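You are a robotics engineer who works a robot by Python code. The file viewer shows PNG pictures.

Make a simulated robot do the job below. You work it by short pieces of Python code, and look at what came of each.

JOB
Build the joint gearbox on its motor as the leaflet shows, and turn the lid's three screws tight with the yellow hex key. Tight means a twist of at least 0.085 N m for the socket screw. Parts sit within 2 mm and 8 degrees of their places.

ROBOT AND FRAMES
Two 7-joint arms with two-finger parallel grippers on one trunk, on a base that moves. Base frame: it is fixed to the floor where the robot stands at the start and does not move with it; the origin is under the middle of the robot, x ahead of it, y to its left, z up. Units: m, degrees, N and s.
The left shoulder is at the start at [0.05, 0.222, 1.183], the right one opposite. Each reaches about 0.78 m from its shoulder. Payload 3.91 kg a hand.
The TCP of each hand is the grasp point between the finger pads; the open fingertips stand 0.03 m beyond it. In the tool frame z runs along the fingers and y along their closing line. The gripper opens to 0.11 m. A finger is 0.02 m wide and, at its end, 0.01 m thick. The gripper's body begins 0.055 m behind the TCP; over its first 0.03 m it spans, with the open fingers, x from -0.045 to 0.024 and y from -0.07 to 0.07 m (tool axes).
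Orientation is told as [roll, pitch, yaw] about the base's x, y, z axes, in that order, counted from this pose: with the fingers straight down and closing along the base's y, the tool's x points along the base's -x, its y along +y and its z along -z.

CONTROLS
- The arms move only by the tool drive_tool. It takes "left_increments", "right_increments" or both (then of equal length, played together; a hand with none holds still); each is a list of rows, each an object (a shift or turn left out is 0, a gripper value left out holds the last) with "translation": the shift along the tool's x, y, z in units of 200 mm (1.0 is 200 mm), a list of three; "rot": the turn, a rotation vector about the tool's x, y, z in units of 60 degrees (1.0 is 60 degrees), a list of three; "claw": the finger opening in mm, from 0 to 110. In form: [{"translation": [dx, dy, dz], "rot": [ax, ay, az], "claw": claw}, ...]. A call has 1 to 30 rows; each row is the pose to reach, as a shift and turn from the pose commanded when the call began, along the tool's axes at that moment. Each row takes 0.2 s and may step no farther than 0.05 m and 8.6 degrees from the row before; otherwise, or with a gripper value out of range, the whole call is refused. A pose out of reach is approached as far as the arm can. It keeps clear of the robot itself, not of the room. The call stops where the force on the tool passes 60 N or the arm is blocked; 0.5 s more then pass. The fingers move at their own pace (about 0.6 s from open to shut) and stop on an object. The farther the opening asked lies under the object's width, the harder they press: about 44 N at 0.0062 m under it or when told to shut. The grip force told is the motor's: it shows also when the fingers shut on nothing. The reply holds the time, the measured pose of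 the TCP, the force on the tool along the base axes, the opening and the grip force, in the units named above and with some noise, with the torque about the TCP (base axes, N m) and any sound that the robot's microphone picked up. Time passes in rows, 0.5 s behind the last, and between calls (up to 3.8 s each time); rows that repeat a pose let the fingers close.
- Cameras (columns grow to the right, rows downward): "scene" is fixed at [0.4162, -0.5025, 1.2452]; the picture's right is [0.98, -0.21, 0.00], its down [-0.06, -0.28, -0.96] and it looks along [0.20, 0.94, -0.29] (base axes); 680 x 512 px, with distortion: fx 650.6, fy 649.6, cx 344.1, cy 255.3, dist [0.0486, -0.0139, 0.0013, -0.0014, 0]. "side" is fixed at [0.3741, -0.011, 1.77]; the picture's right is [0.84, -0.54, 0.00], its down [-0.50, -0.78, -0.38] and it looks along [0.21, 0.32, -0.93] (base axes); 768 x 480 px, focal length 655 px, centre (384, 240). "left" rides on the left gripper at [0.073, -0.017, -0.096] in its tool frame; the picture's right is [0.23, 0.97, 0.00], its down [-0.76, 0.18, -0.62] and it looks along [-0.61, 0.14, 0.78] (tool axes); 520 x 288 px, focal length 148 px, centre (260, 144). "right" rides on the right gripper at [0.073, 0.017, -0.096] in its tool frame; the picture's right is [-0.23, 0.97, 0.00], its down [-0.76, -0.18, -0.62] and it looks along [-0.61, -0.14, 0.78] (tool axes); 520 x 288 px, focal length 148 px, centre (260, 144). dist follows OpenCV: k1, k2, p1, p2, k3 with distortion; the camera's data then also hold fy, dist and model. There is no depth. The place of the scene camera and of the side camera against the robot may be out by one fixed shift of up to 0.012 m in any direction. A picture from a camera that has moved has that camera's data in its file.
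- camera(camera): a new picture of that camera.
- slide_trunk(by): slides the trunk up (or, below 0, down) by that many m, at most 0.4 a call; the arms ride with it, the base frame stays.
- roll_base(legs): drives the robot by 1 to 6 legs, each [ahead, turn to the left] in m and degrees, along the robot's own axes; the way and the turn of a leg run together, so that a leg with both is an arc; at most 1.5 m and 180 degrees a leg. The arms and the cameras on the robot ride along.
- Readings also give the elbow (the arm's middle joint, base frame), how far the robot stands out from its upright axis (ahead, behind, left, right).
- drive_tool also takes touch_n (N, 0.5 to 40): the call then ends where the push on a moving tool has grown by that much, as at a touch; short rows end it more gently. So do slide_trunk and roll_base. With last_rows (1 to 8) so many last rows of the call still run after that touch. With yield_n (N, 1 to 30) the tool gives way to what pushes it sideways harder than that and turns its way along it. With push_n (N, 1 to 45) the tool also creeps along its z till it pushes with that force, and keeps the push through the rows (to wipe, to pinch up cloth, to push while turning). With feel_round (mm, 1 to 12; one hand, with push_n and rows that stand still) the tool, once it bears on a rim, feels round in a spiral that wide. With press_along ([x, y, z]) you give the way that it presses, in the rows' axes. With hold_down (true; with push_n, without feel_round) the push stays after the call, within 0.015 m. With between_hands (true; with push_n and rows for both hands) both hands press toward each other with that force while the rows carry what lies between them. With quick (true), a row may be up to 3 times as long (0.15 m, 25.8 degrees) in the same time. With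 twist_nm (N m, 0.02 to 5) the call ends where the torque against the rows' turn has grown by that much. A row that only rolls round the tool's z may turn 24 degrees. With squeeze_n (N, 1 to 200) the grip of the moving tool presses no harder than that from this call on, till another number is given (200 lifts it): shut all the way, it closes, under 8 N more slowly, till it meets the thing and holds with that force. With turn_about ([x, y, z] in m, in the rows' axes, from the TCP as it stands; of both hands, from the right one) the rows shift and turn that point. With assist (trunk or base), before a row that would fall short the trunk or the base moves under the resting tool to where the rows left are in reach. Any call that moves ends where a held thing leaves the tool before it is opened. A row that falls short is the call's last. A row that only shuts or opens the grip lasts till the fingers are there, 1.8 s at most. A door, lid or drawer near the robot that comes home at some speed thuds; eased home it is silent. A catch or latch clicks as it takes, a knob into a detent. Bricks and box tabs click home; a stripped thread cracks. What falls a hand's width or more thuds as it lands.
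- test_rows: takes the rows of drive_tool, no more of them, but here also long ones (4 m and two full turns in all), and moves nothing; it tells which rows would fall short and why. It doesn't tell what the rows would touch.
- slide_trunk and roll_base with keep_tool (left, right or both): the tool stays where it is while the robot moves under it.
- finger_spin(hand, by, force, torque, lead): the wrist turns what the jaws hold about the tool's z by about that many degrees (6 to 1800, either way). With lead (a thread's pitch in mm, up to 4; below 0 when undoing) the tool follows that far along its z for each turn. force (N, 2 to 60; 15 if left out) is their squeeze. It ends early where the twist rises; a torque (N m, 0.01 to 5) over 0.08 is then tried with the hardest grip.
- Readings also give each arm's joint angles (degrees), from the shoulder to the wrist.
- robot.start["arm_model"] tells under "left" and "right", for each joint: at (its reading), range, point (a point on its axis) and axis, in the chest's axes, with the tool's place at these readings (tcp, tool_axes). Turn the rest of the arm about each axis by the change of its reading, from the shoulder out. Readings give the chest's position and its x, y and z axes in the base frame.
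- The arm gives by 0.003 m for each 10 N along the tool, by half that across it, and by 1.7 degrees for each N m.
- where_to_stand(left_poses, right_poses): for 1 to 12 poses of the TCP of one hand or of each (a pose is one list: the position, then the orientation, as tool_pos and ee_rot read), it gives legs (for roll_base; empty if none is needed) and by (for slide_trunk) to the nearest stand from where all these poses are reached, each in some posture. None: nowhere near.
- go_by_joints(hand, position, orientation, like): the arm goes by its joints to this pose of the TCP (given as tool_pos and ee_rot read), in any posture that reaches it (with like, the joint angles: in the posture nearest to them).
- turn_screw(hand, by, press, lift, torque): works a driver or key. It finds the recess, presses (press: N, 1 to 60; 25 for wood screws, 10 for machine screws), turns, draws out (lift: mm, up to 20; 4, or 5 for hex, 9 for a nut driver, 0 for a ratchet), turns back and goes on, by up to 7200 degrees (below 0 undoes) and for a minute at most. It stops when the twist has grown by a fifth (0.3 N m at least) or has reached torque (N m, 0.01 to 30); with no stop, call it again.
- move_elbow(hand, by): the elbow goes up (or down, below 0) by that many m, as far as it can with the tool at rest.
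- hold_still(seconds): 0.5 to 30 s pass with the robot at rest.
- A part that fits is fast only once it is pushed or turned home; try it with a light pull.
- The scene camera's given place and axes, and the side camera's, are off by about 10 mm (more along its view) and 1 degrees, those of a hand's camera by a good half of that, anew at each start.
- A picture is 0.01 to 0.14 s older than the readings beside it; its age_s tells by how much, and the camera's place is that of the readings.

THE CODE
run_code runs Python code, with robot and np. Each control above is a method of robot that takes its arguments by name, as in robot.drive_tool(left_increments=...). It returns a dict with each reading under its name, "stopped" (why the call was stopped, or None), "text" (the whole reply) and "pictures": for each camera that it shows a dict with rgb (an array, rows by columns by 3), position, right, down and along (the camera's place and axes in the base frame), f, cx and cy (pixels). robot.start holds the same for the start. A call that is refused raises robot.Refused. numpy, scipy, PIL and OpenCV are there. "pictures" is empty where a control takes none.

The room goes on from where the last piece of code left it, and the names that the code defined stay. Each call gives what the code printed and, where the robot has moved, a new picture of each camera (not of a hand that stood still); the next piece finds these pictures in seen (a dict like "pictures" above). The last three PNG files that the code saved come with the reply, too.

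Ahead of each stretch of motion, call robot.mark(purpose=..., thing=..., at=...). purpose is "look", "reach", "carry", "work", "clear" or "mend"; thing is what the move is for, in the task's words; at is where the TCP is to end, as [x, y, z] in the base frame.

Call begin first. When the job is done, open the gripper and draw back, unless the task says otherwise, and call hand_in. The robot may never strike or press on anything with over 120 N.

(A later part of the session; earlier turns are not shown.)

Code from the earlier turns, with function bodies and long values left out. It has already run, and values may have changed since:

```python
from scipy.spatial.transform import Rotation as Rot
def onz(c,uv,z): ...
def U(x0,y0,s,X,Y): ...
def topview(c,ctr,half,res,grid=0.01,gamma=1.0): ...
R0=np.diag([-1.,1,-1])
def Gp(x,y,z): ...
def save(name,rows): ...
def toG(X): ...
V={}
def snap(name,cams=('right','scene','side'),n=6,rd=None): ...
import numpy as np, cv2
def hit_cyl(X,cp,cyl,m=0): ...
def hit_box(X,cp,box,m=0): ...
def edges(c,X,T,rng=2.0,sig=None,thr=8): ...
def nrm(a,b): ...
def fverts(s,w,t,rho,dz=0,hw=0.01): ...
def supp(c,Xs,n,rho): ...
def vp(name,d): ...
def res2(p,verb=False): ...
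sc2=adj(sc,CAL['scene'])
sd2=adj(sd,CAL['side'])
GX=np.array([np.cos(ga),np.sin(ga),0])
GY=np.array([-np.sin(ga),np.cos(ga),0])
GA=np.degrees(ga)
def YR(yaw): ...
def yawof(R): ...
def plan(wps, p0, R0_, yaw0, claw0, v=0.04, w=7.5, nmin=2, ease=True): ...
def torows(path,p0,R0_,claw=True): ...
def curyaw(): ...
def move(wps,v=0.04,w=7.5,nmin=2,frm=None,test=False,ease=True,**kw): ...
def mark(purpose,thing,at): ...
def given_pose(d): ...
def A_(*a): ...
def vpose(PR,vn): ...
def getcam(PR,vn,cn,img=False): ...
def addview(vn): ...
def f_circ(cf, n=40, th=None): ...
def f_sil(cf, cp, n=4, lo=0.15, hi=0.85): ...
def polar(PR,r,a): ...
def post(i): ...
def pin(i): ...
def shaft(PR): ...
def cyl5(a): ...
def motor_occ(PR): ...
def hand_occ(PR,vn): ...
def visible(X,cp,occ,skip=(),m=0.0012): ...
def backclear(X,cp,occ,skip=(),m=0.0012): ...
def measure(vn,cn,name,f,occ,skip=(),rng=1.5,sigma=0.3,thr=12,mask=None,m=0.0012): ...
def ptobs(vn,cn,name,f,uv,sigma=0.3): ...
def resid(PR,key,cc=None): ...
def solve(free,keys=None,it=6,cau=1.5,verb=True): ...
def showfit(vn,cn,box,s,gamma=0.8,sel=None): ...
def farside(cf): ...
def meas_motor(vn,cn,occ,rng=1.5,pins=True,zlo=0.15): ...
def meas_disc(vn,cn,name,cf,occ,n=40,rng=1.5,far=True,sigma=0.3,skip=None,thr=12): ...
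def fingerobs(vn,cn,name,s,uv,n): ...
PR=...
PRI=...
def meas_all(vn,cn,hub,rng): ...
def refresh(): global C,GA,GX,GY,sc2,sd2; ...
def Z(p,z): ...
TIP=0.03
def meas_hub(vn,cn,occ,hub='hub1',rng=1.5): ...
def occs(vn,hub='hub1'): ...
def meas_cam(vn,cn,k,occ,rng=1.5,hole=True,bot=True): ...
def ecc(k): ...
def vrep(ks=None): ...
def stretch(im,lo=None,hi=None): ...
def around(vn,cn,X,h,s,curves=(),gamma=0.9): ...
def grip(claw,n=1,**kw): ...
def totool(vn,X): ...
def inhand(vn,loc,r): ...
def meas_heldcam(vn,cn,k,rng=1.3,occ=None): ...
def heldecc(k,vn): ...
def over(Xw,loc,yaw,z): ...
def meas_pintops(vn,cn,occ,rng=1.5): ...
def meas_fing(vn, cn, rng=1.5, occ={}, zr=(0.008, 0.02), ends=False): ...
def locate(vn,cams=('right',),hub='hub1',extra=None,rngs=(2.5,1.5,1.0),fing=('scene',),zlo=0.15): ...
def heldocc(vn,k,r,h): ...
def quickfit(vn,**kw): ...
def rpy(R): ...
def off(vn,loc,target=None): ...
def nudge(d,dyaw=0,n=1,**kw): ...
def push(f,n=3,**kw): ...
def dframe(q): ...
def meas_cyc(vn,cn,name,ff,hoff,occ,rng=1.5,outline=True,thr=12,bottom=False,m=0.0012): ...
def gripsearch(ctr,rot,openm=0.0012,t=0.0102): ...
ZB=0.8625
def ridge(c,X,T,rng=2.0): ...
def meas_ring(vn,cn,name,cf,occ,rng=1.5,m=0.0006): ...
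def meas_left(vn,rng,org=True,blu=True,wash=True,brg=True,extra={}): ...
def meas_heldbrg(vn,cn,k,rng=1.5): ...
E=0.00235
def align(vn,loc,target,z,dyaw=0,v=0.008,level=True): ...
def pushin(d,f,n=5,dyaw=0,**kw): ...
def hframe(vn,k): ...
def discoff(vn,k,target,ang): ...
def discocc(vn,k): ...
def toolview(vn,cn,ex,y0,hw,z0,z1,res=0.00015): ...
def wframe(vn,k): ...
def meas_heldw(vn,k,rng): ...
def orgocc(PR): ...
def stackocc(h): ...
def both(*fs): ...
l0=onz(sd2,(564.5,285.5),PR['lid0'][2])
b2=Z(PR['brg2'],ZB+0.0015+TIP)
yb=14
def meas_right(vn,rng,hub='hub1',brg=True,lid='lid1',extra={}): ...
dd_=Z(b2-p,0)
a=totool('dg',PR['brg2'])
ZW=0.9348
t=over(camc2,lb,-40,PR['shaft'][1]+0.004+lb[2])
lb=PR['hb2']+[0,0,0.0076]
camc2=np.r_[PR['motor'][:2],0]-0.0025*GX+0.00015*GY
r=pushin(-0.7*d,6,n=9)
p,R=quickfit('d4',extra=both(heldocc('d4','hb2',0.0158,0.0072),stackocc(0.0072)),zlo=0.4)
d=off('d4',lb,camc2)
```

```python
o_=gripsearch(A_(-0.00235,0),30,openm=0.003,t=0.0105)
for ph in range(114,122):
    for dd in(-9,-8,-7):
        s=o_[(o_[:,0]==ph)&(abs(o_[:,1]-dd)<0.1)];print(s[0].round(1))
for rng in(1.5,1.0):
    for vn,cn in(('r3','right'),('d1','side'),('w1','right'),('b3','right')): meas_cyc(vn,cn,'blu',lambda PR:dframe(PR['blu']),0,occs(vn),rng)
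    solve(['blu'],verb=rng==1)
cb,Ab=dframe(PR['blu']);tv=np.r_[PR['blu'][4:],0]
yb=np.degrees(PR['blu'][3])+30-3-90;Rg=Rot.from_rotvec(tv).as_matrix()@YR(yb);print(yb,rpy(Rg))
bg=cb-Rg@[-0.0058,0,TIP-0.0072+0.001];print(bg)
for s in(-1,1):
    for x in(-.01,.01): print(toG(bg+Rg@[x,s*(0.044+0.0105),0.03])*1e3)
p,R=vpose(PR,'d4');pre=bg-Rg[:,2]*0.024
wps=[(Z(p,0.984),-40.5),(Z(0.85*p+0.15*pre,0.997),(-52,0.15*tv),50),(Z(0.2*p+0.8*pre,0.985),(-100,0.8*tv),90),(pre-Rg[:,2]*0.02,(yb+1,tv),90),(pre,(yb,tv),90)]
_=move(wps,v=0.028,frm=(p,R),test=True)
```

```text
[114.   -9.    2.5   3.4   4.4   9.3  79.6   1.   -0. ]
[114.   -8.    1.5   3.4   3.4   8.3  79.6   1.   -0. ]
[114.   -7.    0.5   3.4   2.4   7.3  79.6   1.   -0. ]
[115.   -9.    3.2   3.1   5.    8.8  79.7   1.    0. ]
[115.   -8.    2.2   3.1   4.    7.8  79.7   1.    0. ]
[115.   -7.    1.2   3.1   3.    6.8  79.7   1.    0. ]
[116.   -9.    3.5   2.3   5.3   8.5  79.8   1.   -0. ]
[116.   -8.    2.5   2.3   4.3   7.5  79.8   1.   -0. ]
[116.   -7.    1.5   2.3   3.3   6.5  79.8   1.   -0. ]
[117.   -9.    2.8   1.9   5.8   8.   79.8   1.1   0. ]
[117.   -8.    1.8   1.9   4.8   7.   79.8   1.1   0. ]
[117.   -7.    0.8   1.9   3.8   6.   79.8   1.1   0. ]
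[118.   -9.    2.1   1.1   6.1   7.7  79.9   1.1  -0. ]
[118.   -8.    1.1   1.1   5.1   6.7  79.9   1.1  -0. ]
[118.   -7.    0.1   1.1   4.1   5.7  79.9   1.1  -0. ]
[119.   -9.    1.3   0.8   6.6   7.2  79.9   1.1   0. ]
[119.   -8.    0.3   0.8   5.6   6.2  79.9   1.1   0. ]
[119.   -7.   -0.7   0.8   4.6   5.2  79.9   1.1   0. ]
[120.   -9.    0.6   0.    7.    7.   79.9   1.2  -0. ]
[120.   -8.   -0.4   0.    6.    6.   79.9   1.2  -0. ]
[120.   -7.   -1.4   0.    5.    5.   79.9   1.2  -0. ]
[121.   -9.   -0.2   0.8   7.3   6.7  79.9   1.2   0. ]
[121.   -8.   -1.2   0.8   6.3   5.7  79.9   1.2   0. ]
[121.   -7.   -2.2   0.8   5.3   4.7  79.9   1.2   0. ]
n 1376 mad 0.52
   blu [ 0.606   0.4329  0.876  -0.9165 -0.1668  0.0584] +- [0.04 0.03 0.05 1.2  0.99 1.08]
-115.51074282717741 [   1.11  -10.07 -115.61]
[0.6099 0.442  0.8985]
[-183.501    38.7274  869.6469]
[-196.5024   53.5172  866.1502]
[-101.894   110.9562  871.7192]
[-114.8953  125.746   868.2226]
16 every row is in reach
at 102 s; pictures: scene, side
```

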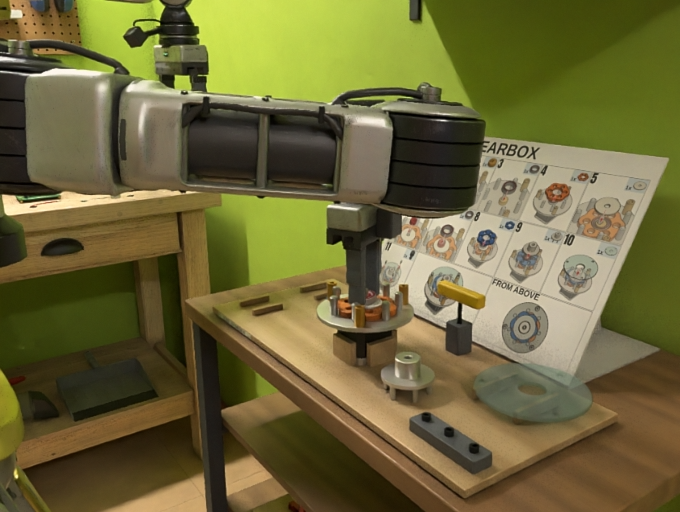

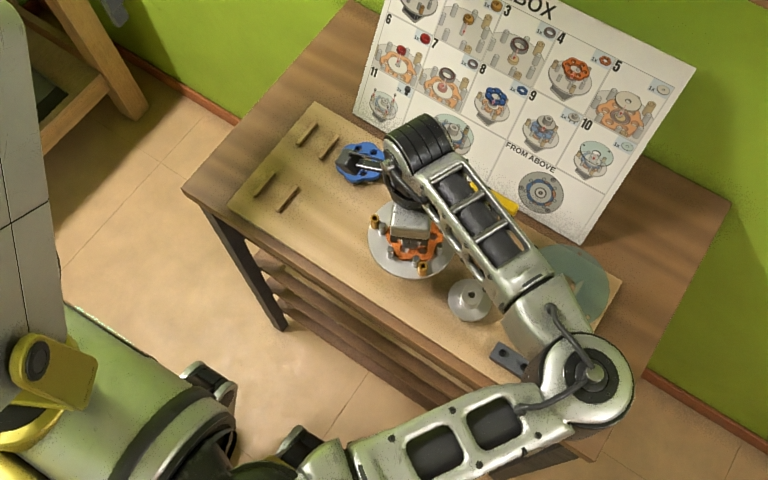

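```python
bg=cb-Rg@[-0.0064,0,TIP-0.0072+0.001];pre=bg-Rg[:,2]*0.024
mark('clear','second bearing',Z(p,0.99))
r=grip(39)
mark('reach','blue disc',bg)
wps=[(Z(p,0.984),-40.5),(Z(0.85*p+0.15*pre,0.997),(-52,0.15*tv),50),(Z(0.2*p+0.8*pre,0.985),(-100,0.8*tv),90),(pre-Rg[:,2]*0.02,(yb+1,tv),90),(pre,(yb,tv),90)]
r=move(wps,v=0.028,frm=(p-[0,0,0.0012],R));print(pre)
v=snap('u1');addview('u1')
for rng in(3,1.5,1.0):
    meas_left('u1',rng,brg=False,org=False,wash=False);solve(['v_u1'],verb=False)
vrep(['u1']);p,R=vpose(PR,'u1');print(p,rpy(R),rpy(Rg),totool('u1',cb))
save('a.png',[[showfit('u1','right',(170,40,370,190),6)]])
```

```text
None | time_s=103.3 tool_pos=[0.5902, 0.2705, 0.9659] ee_rot=[0.1, 0.0, -39.8] force=[0.6, 0.0, 0.7] torque=[0.02, 0.02, -0.01] width=0.0396 grasp_force=0.0 joint angles=[83.3, 39.4, -87.4, 103.4, -95.5, 89.5, -50.1]
    ["right joints allow a turn about the tool's z of: [220.0, -120.0]"]
None | time_s=106.9 tool_pos=[0.6136, 0.448, 0.9204] ee_rot=[1.0, -10.5, -115.8] force=[-0.7, -0.3, -0.3] torque=[-0.01, 0.01, -0.02] width=0.0895 grasp_force=0.0 joint angles=[81.3, -9.5, -91.3, 33.3, -94.9, 93.4, 5.0]
    ["right joints allow a turn about the tool's z of: [160.0, -170.0]"]
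[0.6116 0.4465 0.922 ]
u1 fit-reading [-2.12 -2.25  0.12] fit-given [-1.43  0.33  0.37] rot [-0.08 -0.03 -0.07]
[0.6115 0.4457 0.9205] [   0.98  -10.5  -115.66] [   1.11  -10.07 -115.61] [-0.0056 -0.0001  0.0463]
at 107 s; pictures: scene, right, side, a.png
```

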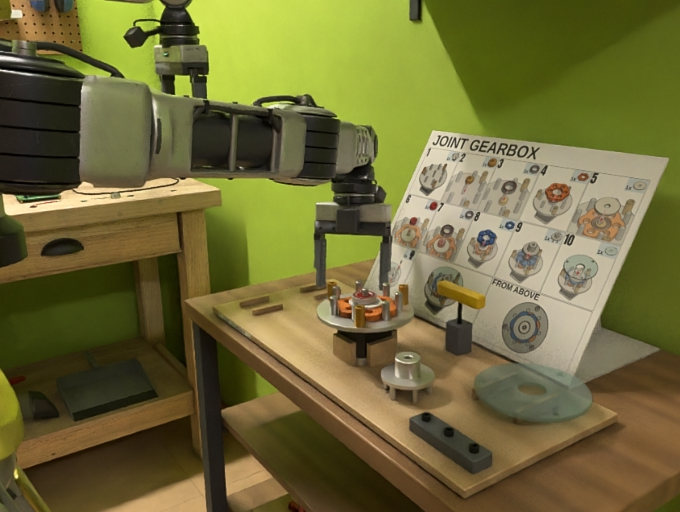

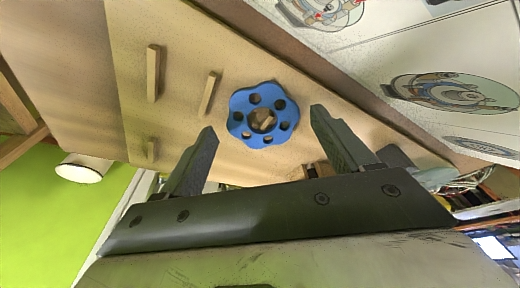

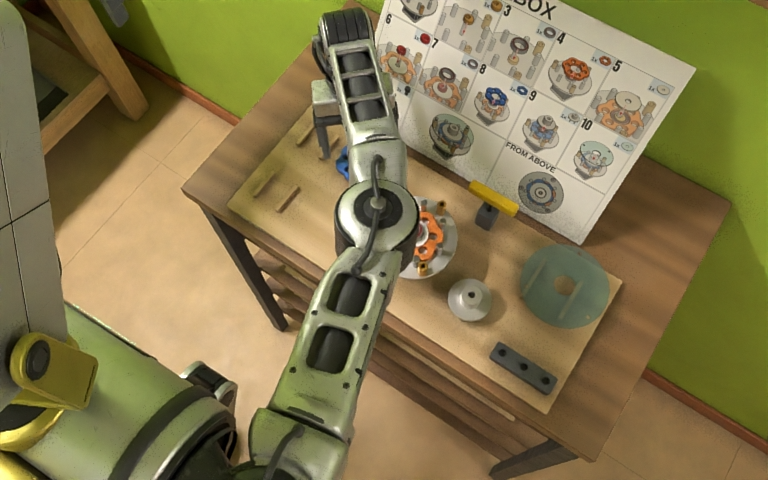

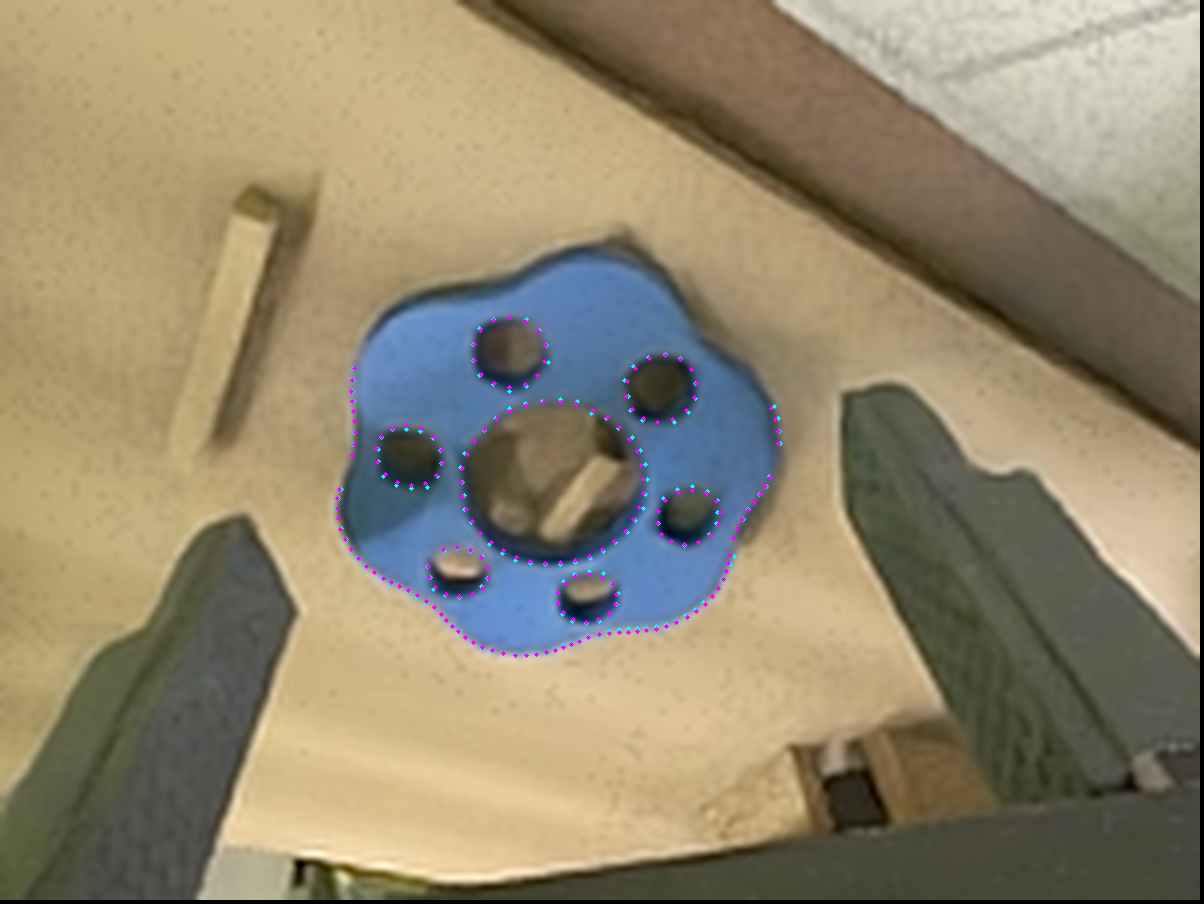

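```python
tv2=Rot.from_matrix(R@YR(yb).T).as_rotvec();tv2=0.5*(tv+tv2)
g=p+R@[0.0005,0,0.0222]
r=move([(p+R@[0.0004,0,0.012],(yb,tv2),88),(g,(yb,tv2),87)],v=0.008,frm=(p,R))
r=grip(70)
v=snap('ug');addview('ug');p,R=vpose(PR,'ug');print(p,rpy(R))
Rrel=(R@R0).T@Ab;ang=np.arctan2(Rrel[1,0],Rrel[0,0])
PR['hu']=A_(-0.0064,0,0.0238,ang,0,0);PRI['hu']=(PR['hu'].copy(),A_(.003,.002,.003,.1,.04,.04));print(np.degrees(ang))
for rng in(3,2,1.5,1.0): meas_cyc('ug','right','hu',hframe('ug','hu'),0,hand_occ(PR,'ug'),rng);solve(['hu'],verb=rng==1)
print(np.degrees(PR['hu'][3:]))
save('a.png',[[showfit('ug','right',(190,60,340,180),7)]])
```

```text
None | time_s=108.0 tool_pos=[0.6103, 0.4444, 0.8993] ee_rot=[0.9, -10.2, -115.8] force=[0.1, -0.2, 0.1] torque=[0.02, 0.0, 0.03] width=0.0874 grasp_force=0.0 joint angles=[79.2, -8.5, -92.1, 34.6, -95.6, 91.2, 5.5]
    ["right joints allow a turn about the tool's z of: [160.0, -170.0]"]
None | time_s=108.5 tool_pos=[0.6102, 0.4444, 0.8992] ee_rot=[1.0, -10.1, -115.6] force=[-0.4, 0.2, 0.8] torque=[-0.01, -0.04, -0.03] width=0.078 grasp_force=35.8 joint angles=[79.2, -8.5, -92.1, 34.7, -95.6, 91.2, 5.6]
    ["right joints allow a turn about the tool's z of: [160.0, -170.0]"]
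[0.611  0.4427 0.8993] [   0.88  -10.2  -115.61]
63.003745964450005
n 180 mad 0.57
   hu [-0.0049  0.      0.0236  1.0977  0.0079  0.0211] +- [0.14 0.06 0.21 2.57 3.59 3.84]
[62.8945  0.4546  1.2114]
at 109 s; pictures: scene, right, side, a.png
```

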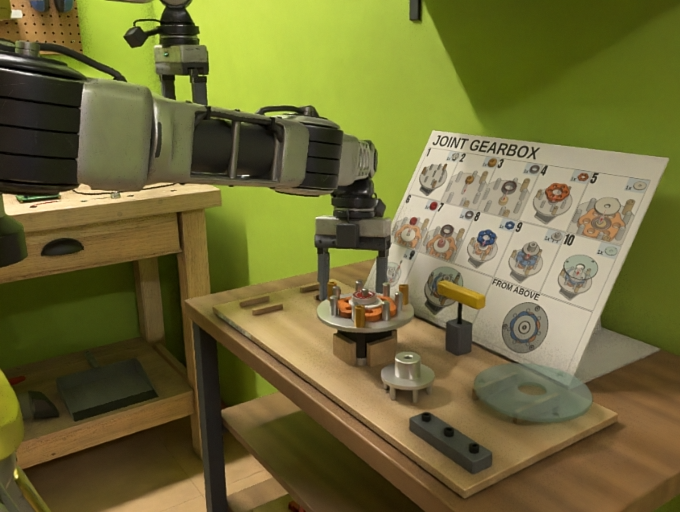

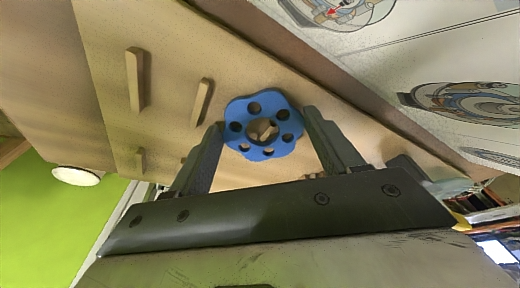

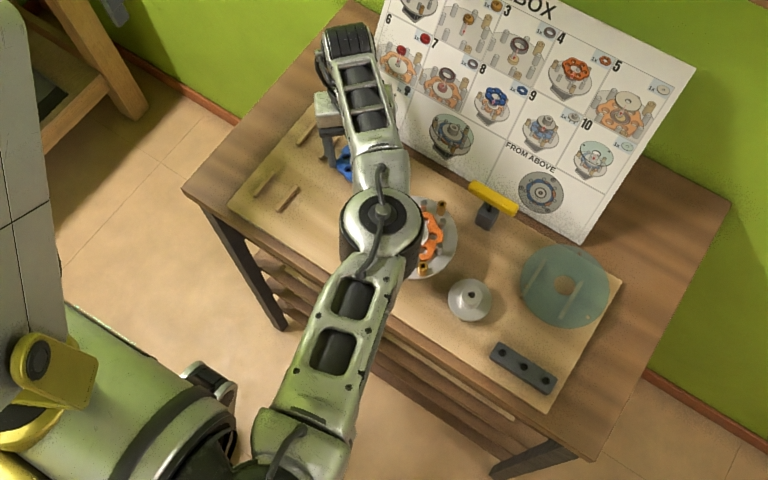

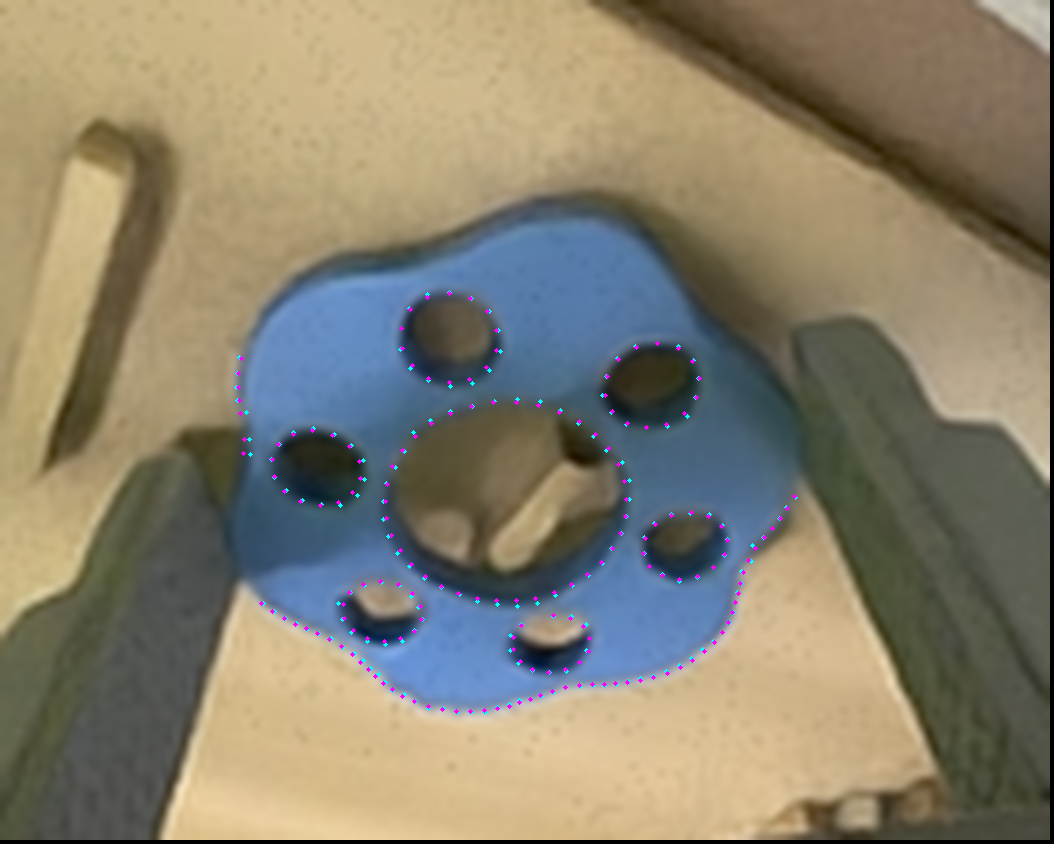

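```python
lu=PR['hu'][:3]+[0,0,0.0072];yp=GA+30-np.degrees(PR['hu'][3])+60-0.3;print(yp)
t=over(camc2,lu,yp,0.9555+lu[2])
mark('carry','blue disc',t)
r=move([(p-R[:,2]*0.03,(yb+1,tv2)),(Z(0.85*p+0.15*t,0.99),(-95,0.5*tv2)),(Z(0.4*p+0.6*t,1.003),(-62,0.1*tv2)),(Z(0.06*p+0.94*t,0.998),yp-3),(t,yp)],v=0.028,frm=(p,R));print(t)
p,R=quickfit('u2',extra=both(discocc('u2','hu'),stackocc(0.0072)),zlo=0.4)
PR['hu2']=PR['hu'].copy();PRI['hu2']=(PR['hu'].copy(),A_(.002,.002,.001,.05,.03,.03))
for rng in(1.5,1.0):
    meas_cyc('u2','right','hu2',hframe('u2','hu2'),0,hand_occ(PR,'u2'),rng);meas_cyc('u2','scene','hu2',hframe('u2','hu2'),0,hand_occ(PR,'u2'),rng,bottom=True);solve(['hu2'],verb=rng==1)
d,a=discoff('u2','hu2',camc2,30)
save('a.png',[[showfit('u2','right',(180,20,350,180),5),showfit('u2','scene',(320,245,410,325),8)]])
```

```text
-40.12066085271532
None | time_s=112.4 tool_pos=[0.5848, 0.274, 0.9863] ee_rot=[0.2, -0.1, -40.1] force=[0.0, -0.1, -0.4] torque=[0.05, 0.0, 0.0] width=0.0776 grasp_force=42.9 joint angles=[85.3, 38.8, -86.4, 104.3, -93.6, 91.5, -48.4]
    ["right joints allow a turn about the tool's z of: [220.0, -120.0]"]
[0.5864 0.273  0.9863]
u2 fit-reading [ 0.31 -0.57  0.73] fit-given [-1.6   0.6   0.96] rot [ 0.05 -0.05  0.06]
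n 331 mad 0.82
   hu2 [-0.0057 -0.0002  0.0251  1.0992  0.0074  0.0046] +- [0.05 0.05 0.06 2.4  2.29 2.49]
disc offset G (mm) -0.08 -0.64 bottom z 0.9546 angle -0.13 tilt G [ 0.44 -0.5 ] rpy [  0.22  -0.1  -40.04]
at 112 s; pictures: scene, right, side, a.png
```

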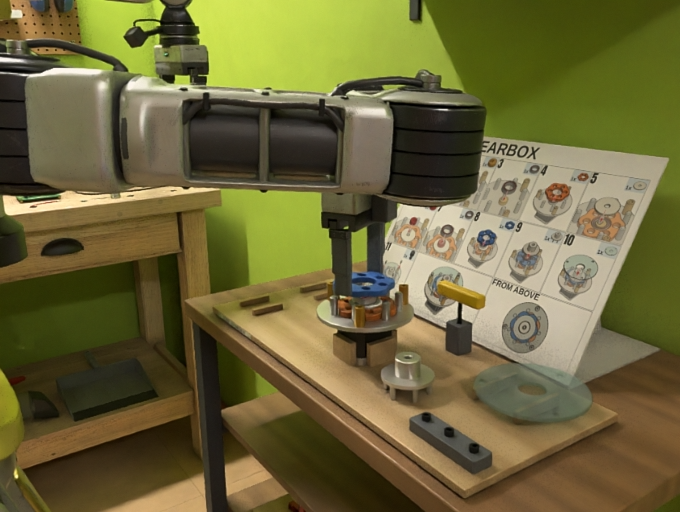

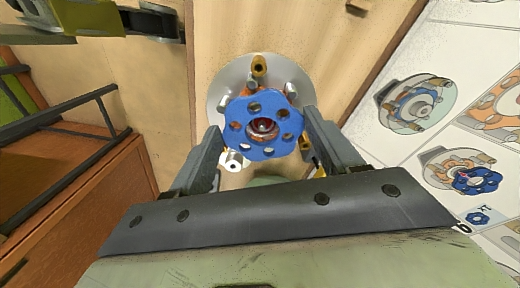

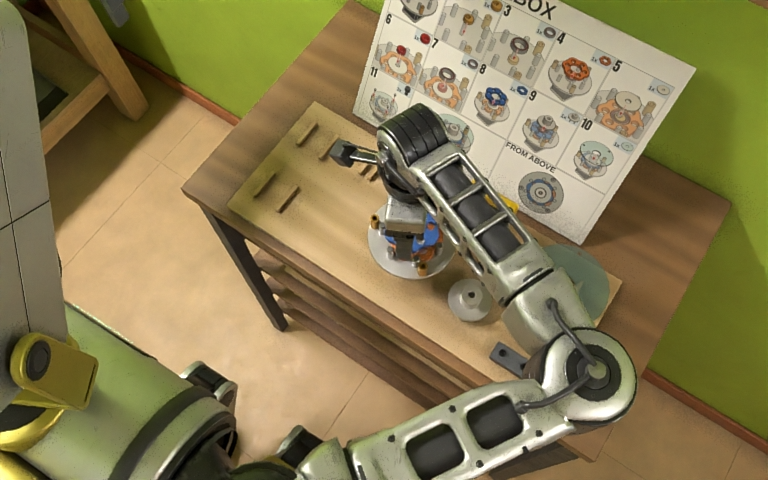

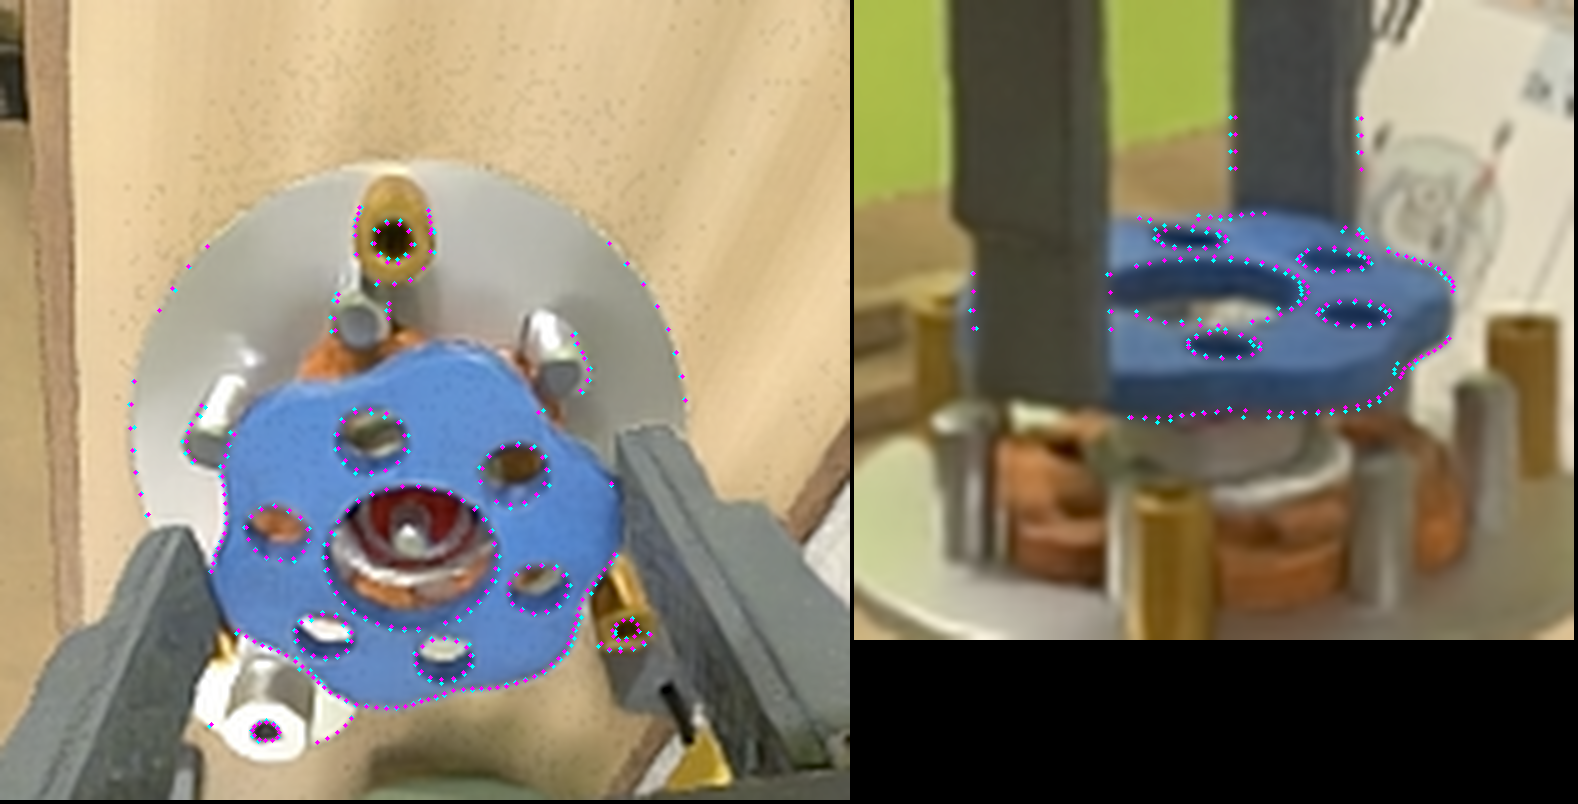

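```python
mark('work','blue disc',Z(p,ZW+0.0323))
r=pushin(0.00012*GX+0.00055*GY,6,n=15)
p,R=quickfit('u3',extra=both(discocc('u3','hu2'),stackocc(0.0072)),zlo=0.6)
PR['hu3']=PR['hu2'].copy();PRI['hu3']=(PR['hu2'].copy(),A_(.002,.002,.001,.05,.05,.05))
for rng in(1.5,1.0):
    meas_cyc('u3','right','hu3',hframe('u3','hu3'),0,occs('u3'),rng);meas_cyc('u3','scene','hu3',hframe('u3','hu3'),0,occs('u3'),rng,bottom=True);solve(['hu3'],verb=rng==1)
d,a=discoff('u3','hu3',camc2,30)
save('a.png',[[around('u3','right',np.r_[PR['motor'][:2],0.94],55,7),around('u3','scene',np.r_[PR['motor'][:2],0.94],42,8)]])
```

```text
None | time_s=115.5 tool_pos=[0.5847, 0.274, 0.9672] ee_rot=[0.0, -0.1, -40.2] force=[-0.3, -1.4, 6.4] torque=[-0.11, 0.04, -0.03] width=0.0776 grasp_force=43.1 joint angles=[83.4, 38.7, -87.5, 103.7, -95.7, 89.7, -48.7]
    ["right joints allow a turn about the tool's z of: [220.0, -120.0]"]
u3 fit-reading [ 1.21 -0.63  0.2 ] fit-given [ 0.49 -0.   -0.06] rot [ 0.1  -0.07  0.05]
n 285 mad 0.8
   hu3 [-0.0054 -0.0001  0.025   1.1033  0.0126 -0.0071] +- [0.05 0.05 0.07 2.32 2.41 2.69]
disc offset G (mm) 0.12 0.05 bottom z 0.9352 angle 0.04 tilt G [-0.15 -1.02] rpy [  0.12  -0.19 -40.1 ]
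at 116 s; pictures: scene, right, side, a.png
```

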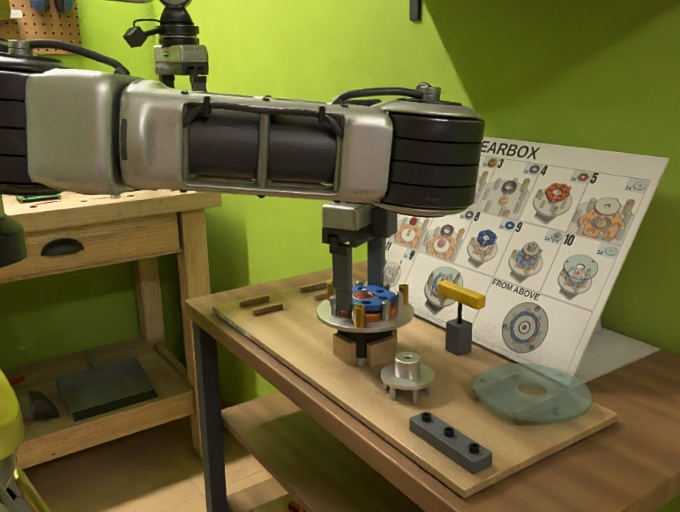

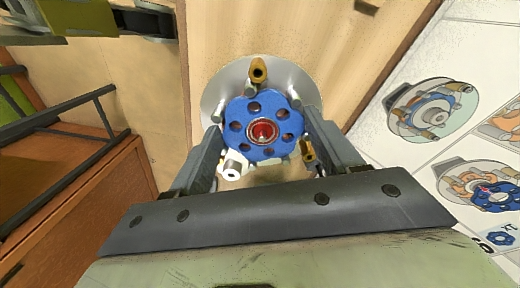

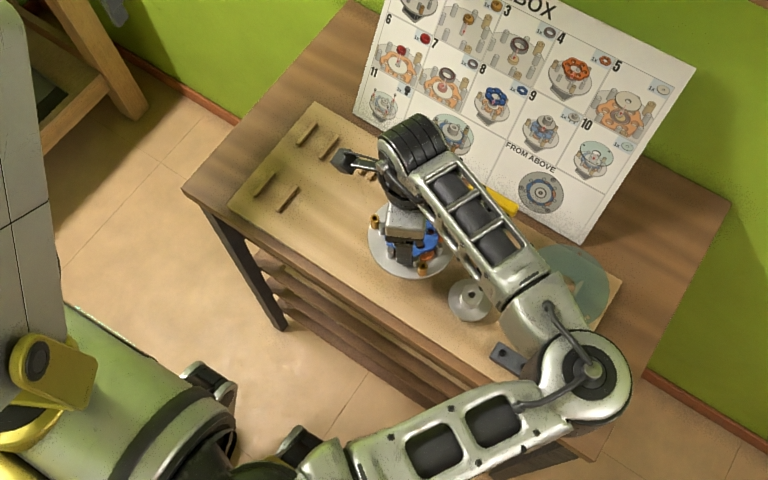

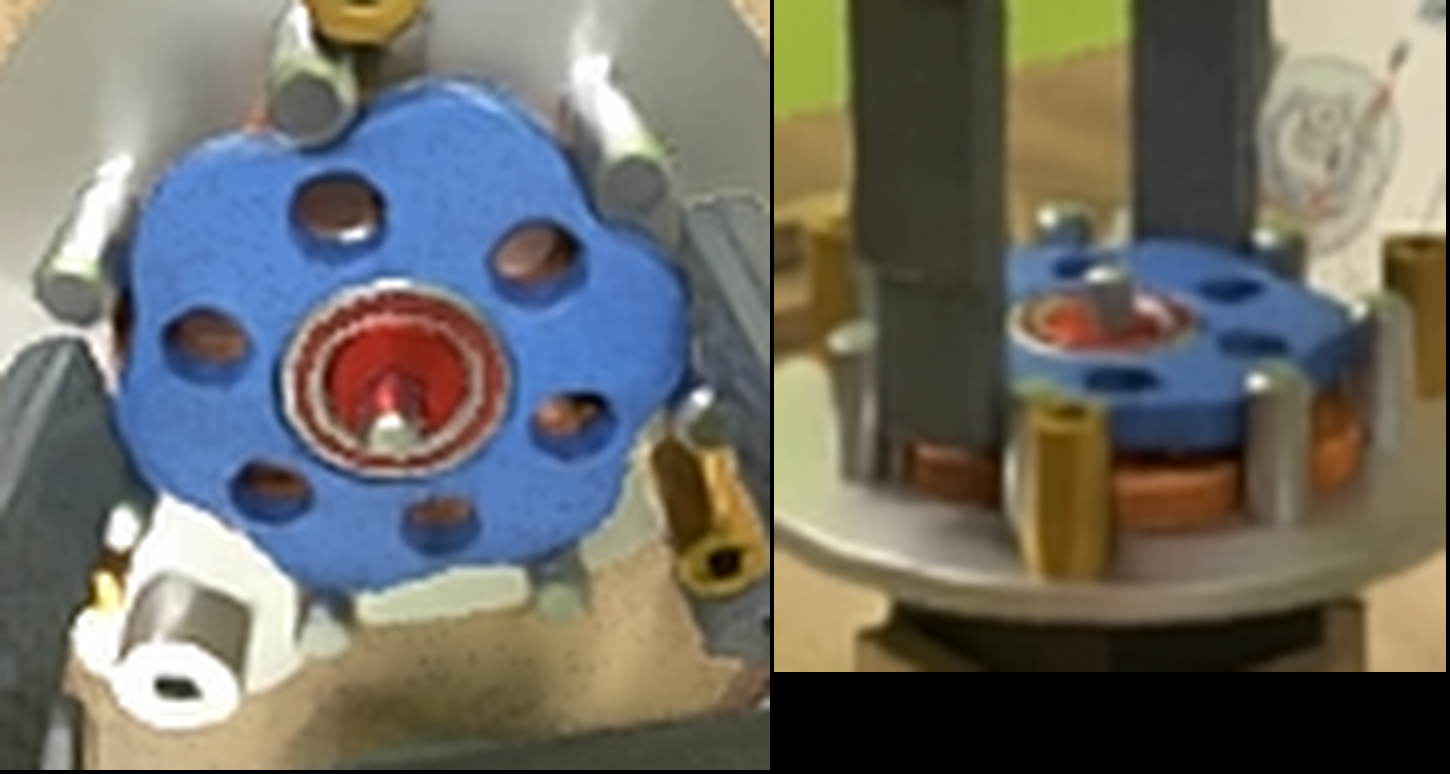

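```python
PR['hubp']=A_(0.0254,0.003,0.0047);PRI['hubp']=(PR['hubp'].copy(),A_(.0003,.0006,.001))
def hubpin(k,ak,i,z0=None):
    def cf(PR):
        a=PR[ak][0]+i*np.pi/3;return PR[k][:2]+PR['hubp'][0]*np.array([np.cos(a),np.sin(a)]),PR['hubp'][1],ZB+0.002,PR['hubd'][0]-0.005
    return cf
def meas_hubpins(vn,cn,k,ak,rng):
    occ=occs(vn,k);occ.pop('boss');cp=getcam(PR,vn,cn)['position']
    for i in range(6): occ['hp%d'%i]=cyl5(hubpin(k,ak,i)(PR))
    for i in range(6): measure(vn,cn,'hp%d'%i,f_sil(hubpin(k,ak,i),cp,6,0.05,0.9),occ,('hp%d'%i,),rng,0.3,8,m=0.0008)
# first guess from the nearest pin in the scene picture
q=onz(sc2,U(370,335,10,455,665),ZB+0.001);d_=q[:2]-PR['hub1'];print(np.hypot(*d_));PR['ha1']=A_(np.arctan2(d_[1],d_[0]));print(np.degrees(PR['ha1'])-GA)
for rng in(1.5,1.0):
    for vn,cn in(('pre1','scene'),('u3','scene'),('o1','scene'),('d1','right'),('dg','right')): meas_hubpins(vn,cn,'hub1','ha1',rng)
    for vn,cn in(('u3','scene'),('u3','side'),('u2','scene')):
        if cn in V[vn]: meas_hub(vn,cn,occs(vn),'hub1',rng)
    solve(['ha1','hubp'],verb=rng==1)
print('hub pin G angle',(np.degrees(PR['ha1'][0])-GA)%60,toG(np.r_[PR['hub1'],0]))
save('a.png',[[showfit('pre1','scene',(375,345,440,410),10),showfit('u3','scene',(375,345,440,410),10)],[showfit('dg','right',(360,0,500,130),5)]])
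```

```text
0.02614813060335012
[-19.5042]
n 84 mad 0.55
   ha1 [-1.5152] +- [2.27]
   hubp [0.0258 0.0028 0.0047] +- [0.08 0.05 1.  ]
hub pin G angle 40.11188425042779 [ 0.1113 -0.0209  0.    ]
at 116 s; pictures: a.png
```

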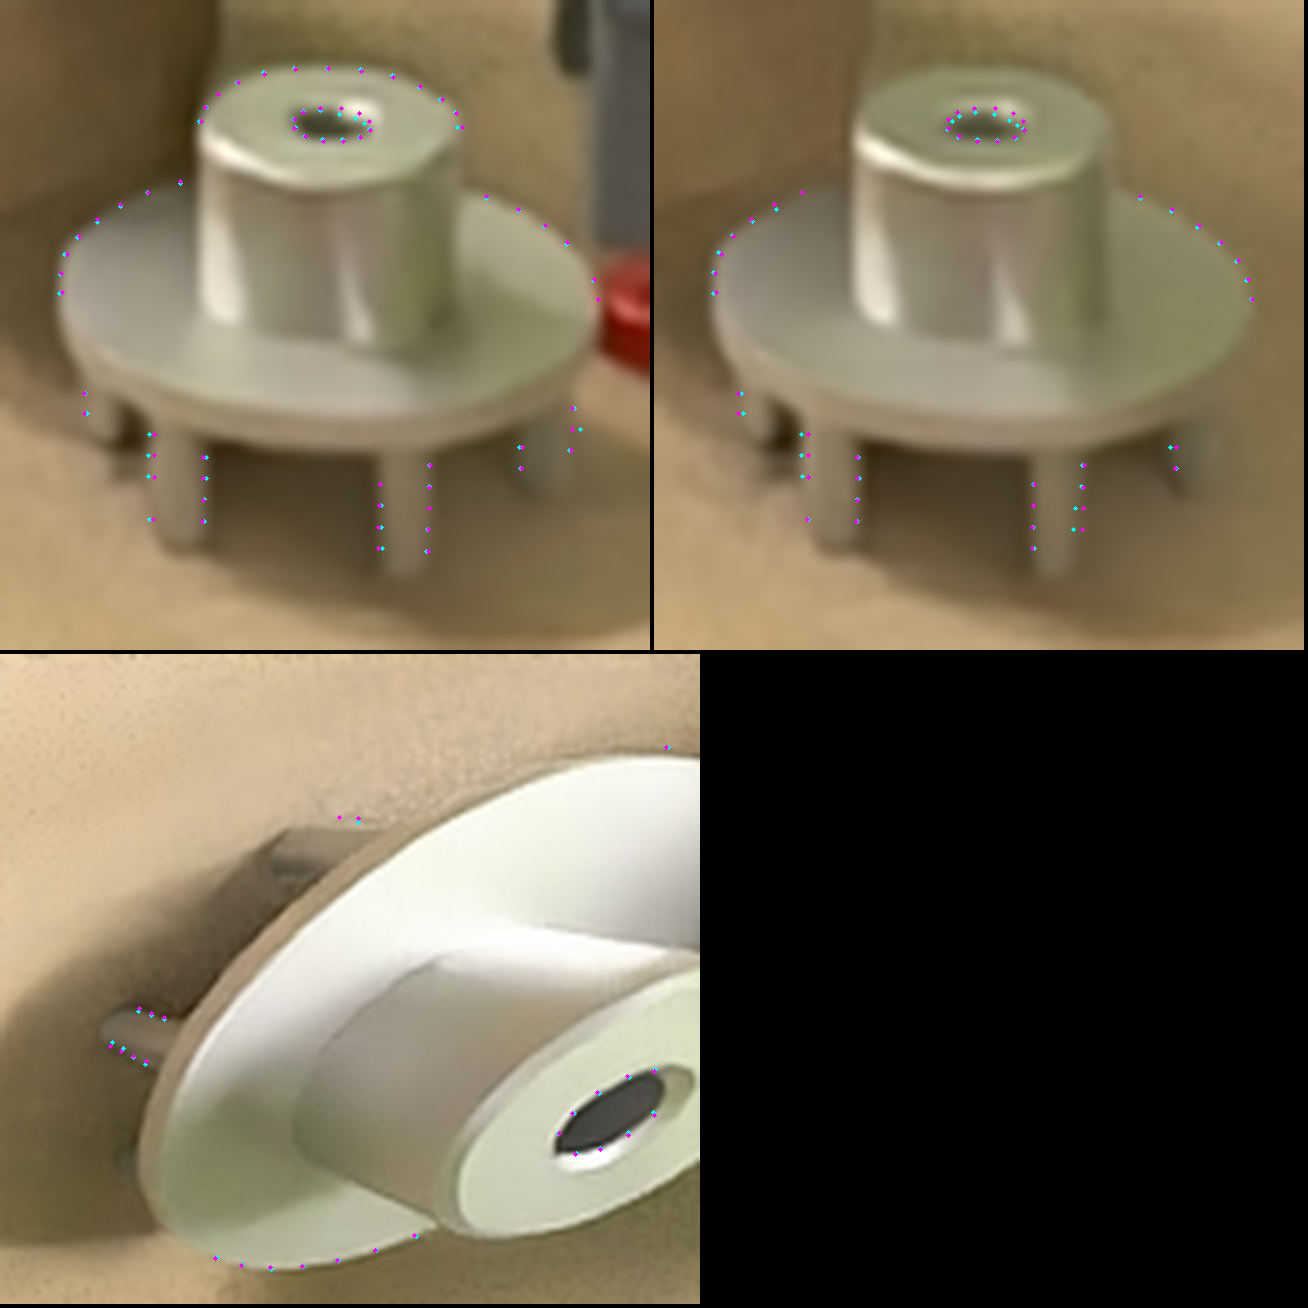

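```python
p,R=vpose(PR,'u3')
mark('clear','blue disc',Z(p,0.99))
r=grip(85)
hg=Z(PR['hub1'],PR['hubd'][0]+0.004+TIP);yh=-30
mark('reach','hub',hg)
r=move([(Z(p,0.986),-40.1),(Z(0.8*p+0.2*hg,0.997),-38,70),(Z(0.06*p+0.94*hg,0.98),yh-0.5,44),(Z(hg,0.945),yh,43)],v=0.024,frm=(p-[0,0,0.0015],R));print(hg)
v=snap('h1');addview('h1')
for rng in(3,1.5,1.0):
    occ=occs('h1');meas_hub('h1','right',occ,rng=rng);meas_motor('h1','right',occ,rng,zlo=0.8,pins=False);meas_fing('h1','scene',rng,{});solve(['v_h1'],verb=False)
vrep(['h1']);p,R=vpose(PR,'h1');print(p,rpy(R),totool('h1',np.r_[PR['hub1'],PR['hubd'][2]]))
PR['bluP']=np.r_[camc2[:2],0.9424,np.radians(GA+30),0,0];PRI['bluP']=(PR['bluP'].copy(),A_(.002,.002,.001,.05,.02,.02))
for rng in(1.5,1.0):
    for cn in('scene','side','right'): meas_cyc('h1',cn,'bluP',lambda PR:dframe(PR['bluP']),0,occs('h1'),rng)
    solve(['bluP'],verb=rng==1)
print(toG(PR['bluP'][:3])*1e3,np.degrees(PR['bluP'][3])-GA)
save('a.png',[[showfit('h1','right',(190,0,520,170),4)],[around('h1','side',np.r_[PR['motor'][:2],0.94],38,8),around('h1','scene',np.r_[PR['motor'][:2],0.94],42,8)]])
```

```text
None | time_s=116.5 tool_pos=[0.5846, 0.274, 0.9673] ee_rot=[0.0, -0.1, -40.2] force=[-0.6, -1.0, -1.0] torque=[0.0, 0.01, 0.02] width=0.0849 grasp_force=0.0 joint angles=[83.4, 38.7, -87.5, 103.9, -95.6, 89.6, -48.6]
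    ["right joints allow a turn about the tool's z of: [220.0, -120.0]"]
None | time_s=119.1 tool_pos=[0.6134, 0.1573, 0.9443] ee_rot=[0.1, 0.2, -30.3] force=[-0.3, -0.1, 0.1] torque=[-0.02, -0.02, -0.01] width=0.0437 grasp_force=0.2 joint angles=[79.0, 60.1, -87.0, 111.3, -97.4, 85.7, -72.4]
    ["right joints allow a turn about the tool's z of: [240.0, -100.0]"]
[0.6154 0.1569 0.9193]
h1 fit-reading [ 1.22 -0.76 -0.11] fit-given [-1.21 -0.66 -0.13] rot [ 0.   -0.03 -0.14]
[0.6146 0.1565 0.9442] [  0.08   0.1  -30.25] [-0.0005  0.0007  0.0385]
n 293 mad 0.61
   bluP [ 0.5899  0.2696  0.9431 -0.6537 -0.003  -0.0091] +- [0.06 0.06 0.08 2.19 2.62 2.25]
[ -2.2988  -0.2228 943.1246] 29.472937281121453
at 119 s; pictures: scene, right, side, a.png
```

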